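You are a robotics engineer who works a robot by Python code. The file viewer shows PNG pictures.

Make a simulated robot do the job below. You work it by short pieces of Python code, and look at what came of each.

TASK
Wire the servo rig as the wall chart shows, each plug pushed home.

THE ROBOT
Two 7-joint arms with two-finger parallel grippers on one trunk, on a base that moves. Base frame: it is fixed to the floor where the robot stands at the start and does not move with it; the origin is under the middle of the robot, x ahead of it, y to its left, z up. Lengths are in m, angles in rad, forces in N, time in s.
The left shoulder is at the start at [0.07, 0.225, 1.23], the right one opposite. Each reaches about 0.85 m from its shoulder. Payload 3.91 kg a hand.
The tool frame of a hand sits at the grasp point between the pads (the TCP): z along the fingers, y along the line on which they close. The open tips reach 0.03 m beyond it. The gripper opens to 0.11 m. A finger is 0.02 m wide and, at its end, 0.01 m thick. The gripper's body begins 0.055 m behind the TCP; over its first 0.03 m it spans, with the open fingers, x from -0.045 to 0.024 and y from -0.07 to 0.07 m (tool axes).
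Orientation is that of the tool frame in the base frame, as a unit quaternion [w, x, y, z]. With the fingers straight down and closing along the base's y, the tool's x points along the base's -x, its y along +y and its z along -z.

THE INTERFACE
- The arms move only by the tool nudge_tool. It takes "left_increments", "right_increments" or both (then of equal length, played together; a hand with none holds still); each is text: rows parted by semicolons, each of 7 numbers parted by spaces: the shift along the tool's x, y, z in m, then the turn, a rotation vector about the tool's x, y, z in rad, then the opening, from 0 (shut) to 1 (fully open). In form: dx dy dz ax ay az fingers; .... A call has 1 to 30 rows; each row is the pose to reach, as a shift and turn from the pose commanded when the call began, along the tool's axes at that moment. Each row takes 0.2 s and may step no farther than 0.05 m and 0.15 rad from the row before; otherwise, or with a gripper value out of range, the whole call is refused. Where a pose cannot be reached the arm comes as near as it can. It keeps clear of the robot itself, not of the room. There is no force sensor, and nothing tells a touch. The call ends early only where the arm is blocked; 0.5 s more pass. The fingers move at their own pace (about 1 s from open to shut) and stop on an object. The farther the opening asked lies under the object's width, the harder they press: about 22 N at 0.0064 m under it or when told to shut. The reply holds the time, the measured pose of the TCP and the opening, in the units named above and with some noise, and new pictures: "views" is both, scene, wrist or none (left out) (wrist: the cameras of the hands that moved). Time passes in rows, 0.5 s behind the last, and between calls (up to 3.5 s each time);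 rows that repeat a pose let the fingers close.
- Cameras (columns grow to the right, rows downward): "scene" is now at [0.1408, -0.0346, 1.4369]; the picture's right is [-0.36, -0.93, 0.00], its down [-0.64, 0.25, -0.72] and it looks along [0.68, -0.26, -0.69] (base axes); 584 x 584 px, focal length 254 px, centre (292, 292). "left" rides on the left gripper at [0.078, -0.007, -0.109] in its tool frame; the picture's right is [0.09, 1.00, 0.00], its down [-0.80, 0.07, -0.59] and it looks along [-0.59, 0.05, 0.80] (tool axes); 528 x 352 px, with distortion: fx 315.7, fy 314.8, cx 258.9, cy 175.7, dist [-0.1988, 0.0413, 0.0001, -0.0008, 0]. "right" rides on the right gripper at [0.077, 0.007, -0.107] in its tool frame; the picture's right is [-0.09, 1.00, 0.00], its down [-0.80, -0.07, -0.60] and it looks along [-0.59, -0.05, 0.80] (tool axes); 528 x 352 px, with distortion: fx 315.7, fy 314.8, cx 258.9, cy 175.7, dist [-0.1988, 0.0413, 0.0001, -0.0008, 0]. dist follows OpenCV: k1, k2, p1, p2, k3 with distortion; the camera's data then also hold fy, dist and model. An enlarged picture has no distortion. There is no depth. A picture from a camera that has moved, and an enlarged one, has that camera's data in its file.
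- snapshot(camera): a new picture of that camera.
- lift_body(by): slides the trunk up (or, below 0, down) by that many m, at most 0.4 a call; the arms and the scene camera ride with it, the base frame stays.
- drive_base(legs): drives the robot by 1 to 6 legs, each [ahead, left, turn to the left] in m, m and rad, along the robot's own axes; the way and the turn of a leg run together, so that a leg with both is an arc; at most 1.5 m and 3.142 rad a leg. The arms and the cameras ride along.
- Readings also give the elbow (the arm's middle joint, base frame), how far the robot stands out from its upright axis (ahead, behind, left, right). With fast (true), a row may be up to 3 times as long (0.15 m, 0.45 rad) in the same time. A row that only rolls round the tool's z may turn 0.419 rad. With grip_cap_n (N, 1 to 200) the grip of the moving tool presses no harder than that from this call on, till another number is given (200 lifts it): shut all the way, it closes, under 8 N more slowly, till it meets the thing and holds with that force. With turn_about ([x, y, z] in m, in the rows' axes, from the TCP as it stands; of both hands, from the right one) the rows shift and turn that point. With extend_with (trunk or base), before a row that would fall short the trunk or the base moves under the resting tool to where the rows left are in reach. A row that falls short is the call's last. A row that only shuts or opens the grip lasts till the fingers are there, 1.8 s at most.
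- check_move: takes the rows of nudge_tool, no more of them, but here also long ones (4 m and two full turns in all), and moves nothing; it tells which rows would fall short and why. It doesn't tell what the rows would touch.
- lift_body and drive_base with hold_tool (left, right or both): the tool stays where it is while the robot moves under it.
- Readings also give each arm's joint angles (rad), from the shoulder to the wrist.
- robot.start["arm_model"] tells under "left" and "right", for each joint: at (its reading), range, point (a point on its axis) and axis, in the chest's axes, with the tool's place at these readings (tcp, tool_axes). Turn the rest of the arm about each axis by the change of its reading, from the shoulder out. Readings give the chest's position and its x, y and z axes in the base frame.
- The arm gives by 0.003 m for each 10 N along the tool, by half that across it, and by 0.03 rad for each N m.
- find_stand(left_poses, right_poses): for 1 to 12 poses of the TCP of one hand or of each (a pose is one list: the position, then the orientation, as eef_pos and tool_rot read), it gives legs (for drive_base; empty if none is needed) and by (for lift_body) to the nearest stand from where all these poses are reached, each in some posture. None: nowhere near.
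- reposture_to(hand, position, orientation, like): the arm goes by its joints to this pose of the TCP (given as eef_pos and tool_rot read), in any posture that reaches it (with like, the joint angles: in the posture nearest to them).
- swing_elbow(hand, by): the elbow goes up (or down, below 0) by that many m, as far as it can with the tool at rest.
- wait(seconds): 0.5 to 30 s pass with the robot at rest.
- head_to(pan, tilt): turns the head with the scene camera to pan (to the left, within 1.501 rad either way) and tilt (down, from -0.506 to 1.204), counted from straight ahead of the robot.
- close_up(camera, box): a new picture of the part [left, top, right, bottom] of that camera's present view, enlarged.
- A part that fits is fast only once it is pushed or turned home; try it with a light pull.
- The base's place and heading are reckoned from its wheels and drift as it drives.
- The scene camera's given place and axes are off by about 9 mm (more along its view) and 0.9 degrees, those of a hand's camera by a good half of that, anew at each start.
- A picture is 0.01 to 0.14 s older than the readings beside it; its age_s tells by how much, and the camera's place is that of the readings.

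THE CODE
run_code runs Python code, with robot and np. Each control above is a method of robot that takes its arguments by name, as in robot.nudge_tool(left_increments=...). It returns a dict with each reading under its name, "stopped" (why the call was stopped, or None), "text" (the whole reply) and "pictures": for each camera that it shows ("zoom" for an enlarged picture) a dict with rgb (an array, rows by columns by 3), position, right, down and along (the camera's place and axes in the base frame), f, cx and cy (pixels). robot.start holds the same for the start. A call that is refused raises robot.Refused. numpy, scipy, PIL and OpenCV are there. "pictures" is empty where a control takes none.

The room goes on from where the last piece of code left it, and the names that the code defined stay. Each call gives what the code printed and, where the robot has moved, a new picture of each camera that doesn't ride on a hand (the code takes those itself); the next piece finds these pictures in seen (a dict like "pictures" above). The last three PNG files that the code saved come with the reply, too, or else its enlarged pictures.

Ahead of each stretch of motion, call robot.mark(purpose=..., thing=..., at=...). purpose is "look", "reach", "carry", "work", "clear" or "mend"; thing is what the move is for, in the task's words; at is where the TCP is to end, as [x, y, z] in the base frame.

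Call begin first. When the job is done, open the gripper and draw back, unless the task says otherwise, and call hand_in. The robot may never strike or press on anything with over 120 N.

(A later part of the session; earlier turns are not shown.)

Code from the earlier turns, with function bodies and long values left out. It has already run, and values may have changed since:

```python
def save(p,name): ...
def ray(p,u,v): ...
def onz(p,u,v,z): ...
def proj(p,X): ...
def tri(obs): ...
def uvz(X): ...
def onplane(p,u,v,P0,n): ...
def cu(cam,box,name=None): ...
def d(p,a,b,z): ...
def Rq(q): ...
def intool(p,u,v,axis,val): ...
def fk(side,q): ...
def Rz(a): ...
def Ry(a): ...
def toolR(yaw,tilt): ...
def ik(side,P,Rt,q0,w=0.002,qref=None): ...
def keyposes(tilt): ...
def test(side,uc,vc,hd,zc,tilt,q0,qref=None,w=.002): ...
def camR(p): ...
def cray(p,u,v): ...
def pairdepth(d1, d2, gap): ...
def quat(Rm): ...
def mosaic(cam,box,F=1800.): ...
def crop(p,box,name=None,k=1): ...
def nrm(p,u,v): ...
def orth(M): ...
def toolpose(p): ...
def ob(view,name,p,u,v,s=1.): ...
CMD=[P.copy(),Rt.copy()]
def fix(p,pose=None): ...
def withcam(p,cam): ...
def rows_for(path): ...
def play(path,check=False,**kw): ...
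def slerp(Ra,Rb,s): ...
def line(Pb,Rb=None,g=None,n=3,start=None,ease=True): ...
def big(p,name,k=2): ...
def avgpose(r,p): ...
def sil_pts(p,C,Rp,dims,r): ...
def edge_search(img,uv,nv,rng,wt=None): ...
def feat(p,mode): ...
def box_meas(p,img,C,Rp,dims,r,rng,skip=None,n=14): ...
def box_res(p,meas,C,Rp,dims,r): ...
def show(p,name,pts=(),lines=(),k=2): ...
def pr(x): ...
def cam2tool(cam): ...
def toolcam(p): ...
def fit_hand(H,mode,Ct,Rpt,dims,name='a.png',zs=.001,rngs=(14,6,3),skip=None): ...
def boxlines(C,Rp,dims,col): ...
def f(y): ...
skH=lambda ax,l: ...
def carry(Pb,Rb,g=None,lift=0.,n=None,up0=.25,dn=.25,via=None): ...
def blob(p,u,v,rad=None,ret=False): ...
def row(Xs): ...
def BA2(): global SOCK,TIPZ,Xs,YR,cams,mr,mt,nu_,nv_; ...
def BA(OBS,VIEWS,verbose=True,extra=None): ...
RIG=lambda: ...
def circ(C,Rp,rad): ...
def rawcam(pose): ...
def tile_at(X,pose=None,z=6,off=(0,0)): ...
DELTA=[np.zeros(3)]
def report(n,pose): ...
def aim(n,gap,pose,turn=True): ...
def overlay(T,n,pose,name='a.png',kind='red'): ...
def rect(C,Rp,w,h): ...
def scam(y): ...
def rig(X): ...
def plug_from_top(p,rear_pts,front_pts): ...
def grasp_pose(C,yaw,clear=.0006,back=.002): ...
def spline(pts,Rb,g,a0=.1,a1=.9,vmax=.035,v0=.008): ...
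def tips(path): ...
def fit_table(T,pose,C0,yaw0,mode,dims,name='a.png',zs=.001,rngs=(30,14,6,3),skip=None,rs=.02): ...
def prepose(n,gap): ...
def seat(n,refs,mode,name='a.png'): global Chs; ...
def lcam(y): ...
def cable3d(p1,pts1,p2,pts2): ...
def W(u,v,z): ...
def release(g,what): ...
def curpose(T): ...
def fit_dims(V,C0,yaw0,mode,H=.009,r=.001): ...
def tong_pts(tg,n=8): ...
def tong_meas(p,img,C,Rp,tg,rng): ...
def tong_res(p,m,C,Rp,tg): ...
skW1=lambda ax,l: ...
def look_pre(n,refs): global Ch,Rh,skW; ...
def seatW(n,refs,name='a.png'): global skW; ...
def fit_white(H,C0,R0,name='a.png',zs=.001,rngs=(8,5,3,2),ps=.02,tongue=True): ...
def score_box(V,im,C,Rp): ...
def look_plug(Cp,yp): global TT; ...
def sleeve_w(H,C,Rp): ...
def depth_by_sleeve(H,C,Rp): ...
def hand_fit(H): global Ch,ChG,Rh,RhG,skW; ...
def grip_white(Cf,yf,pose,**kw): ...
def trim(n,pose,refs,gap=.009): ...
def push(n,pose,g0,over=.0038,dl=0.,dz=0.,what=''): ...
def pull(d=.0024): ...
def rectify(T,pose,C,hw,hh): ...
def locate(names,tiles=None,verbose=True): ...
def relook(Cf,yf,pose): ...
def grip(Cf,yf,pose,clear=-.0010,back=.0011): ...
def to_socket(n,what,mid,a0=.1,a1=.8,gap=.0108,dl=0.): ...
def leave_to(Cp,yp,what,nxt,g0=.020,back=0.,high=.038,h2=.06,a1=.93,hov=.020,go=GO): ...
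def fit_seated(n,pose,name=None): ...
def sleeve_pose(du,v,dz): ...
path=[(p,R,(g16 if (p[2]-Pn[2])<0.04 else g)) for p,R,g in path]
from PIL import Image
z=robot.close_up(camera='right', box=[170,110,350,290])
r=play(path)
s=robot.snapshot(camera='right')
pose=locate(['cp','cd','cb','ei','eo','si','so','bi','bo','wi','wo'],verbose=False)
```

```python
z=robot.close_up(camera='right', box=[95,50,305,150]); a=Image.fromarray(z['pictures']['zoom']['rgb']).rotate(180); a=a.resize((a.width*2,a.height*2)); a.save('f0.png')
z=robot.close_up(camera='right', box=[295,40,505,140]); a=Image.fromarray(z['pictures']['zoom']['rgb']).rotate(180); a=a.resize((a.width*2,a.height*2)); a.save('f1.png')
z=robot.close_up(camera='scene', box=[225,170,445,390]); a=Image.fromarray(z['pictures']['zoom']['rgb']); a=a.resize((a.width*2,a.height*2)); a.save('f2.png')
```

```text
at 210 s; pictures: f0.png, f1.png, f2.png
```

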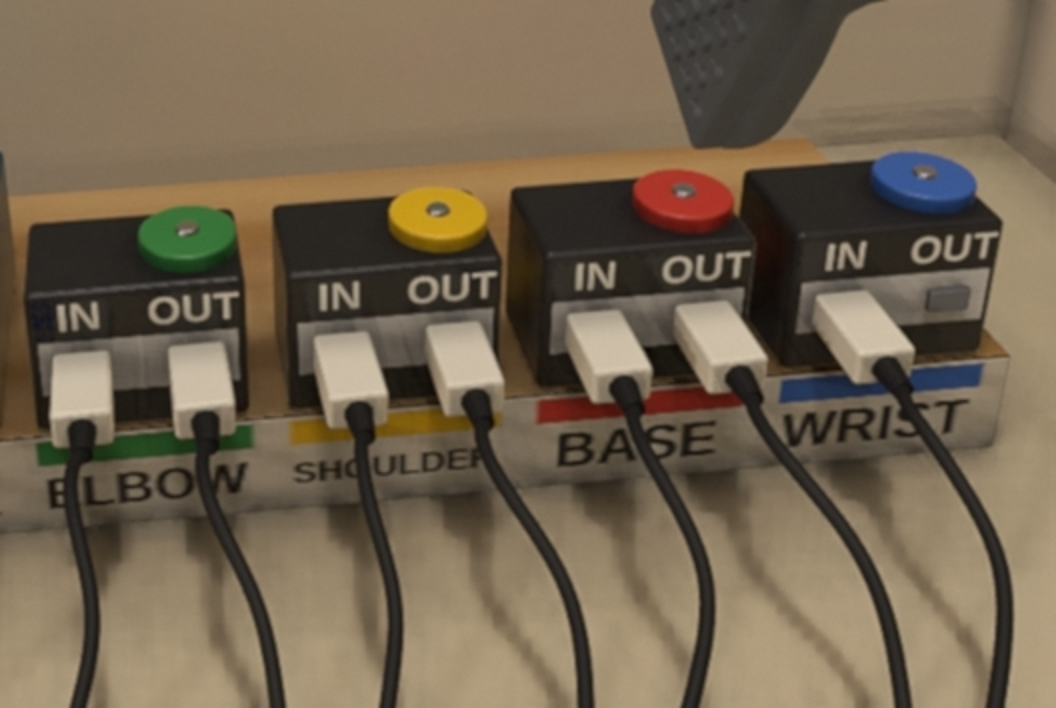

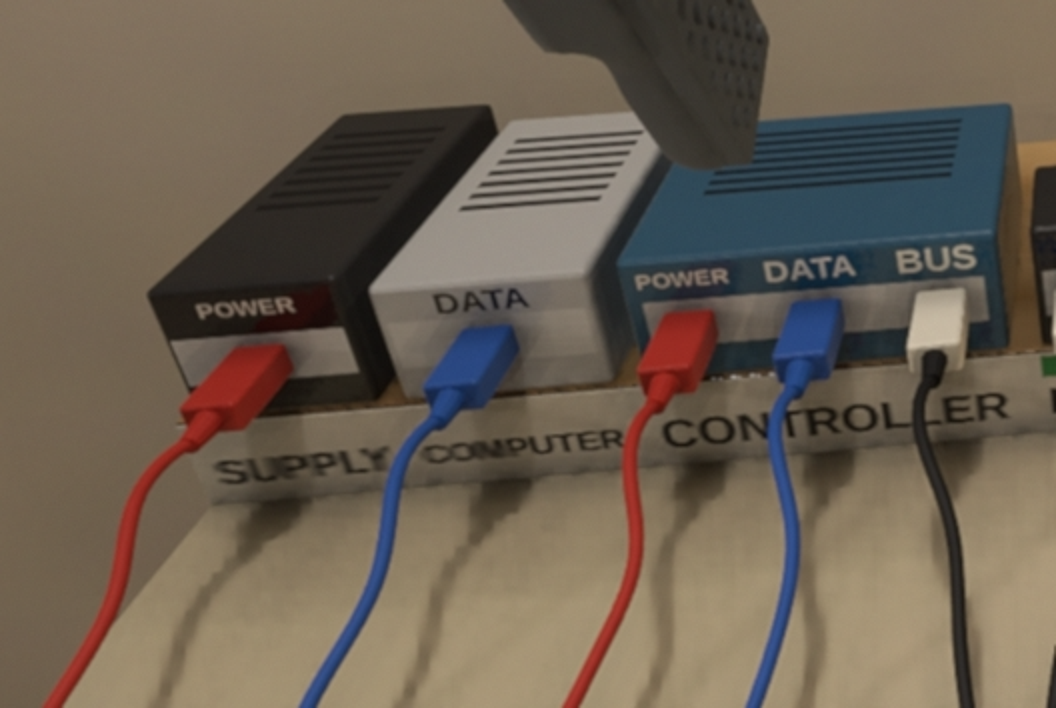

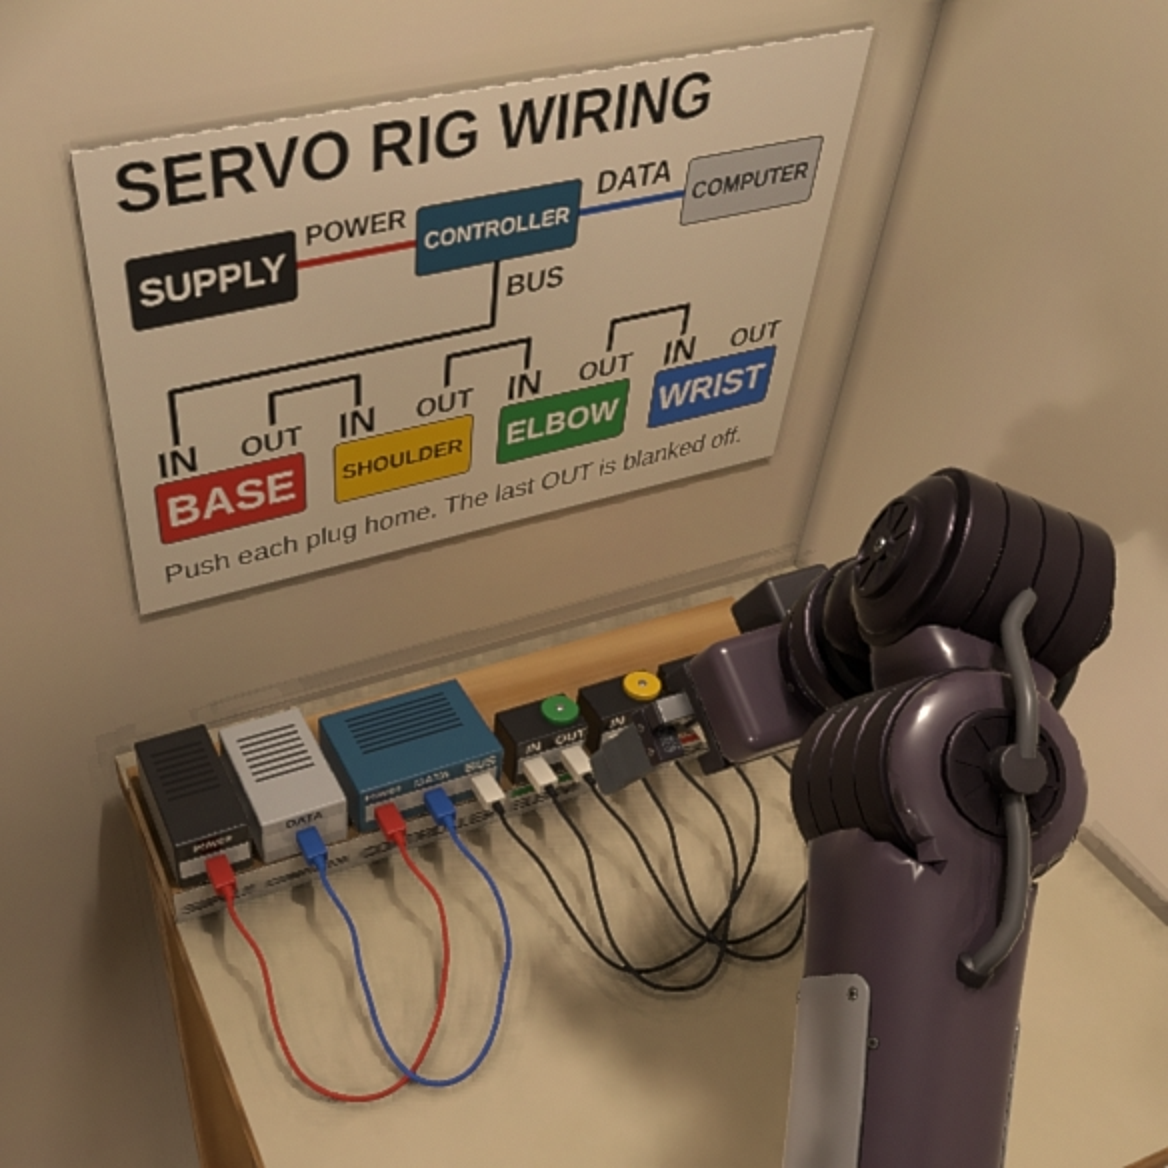

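Request:
hand_in()

```text
Handed in.
```

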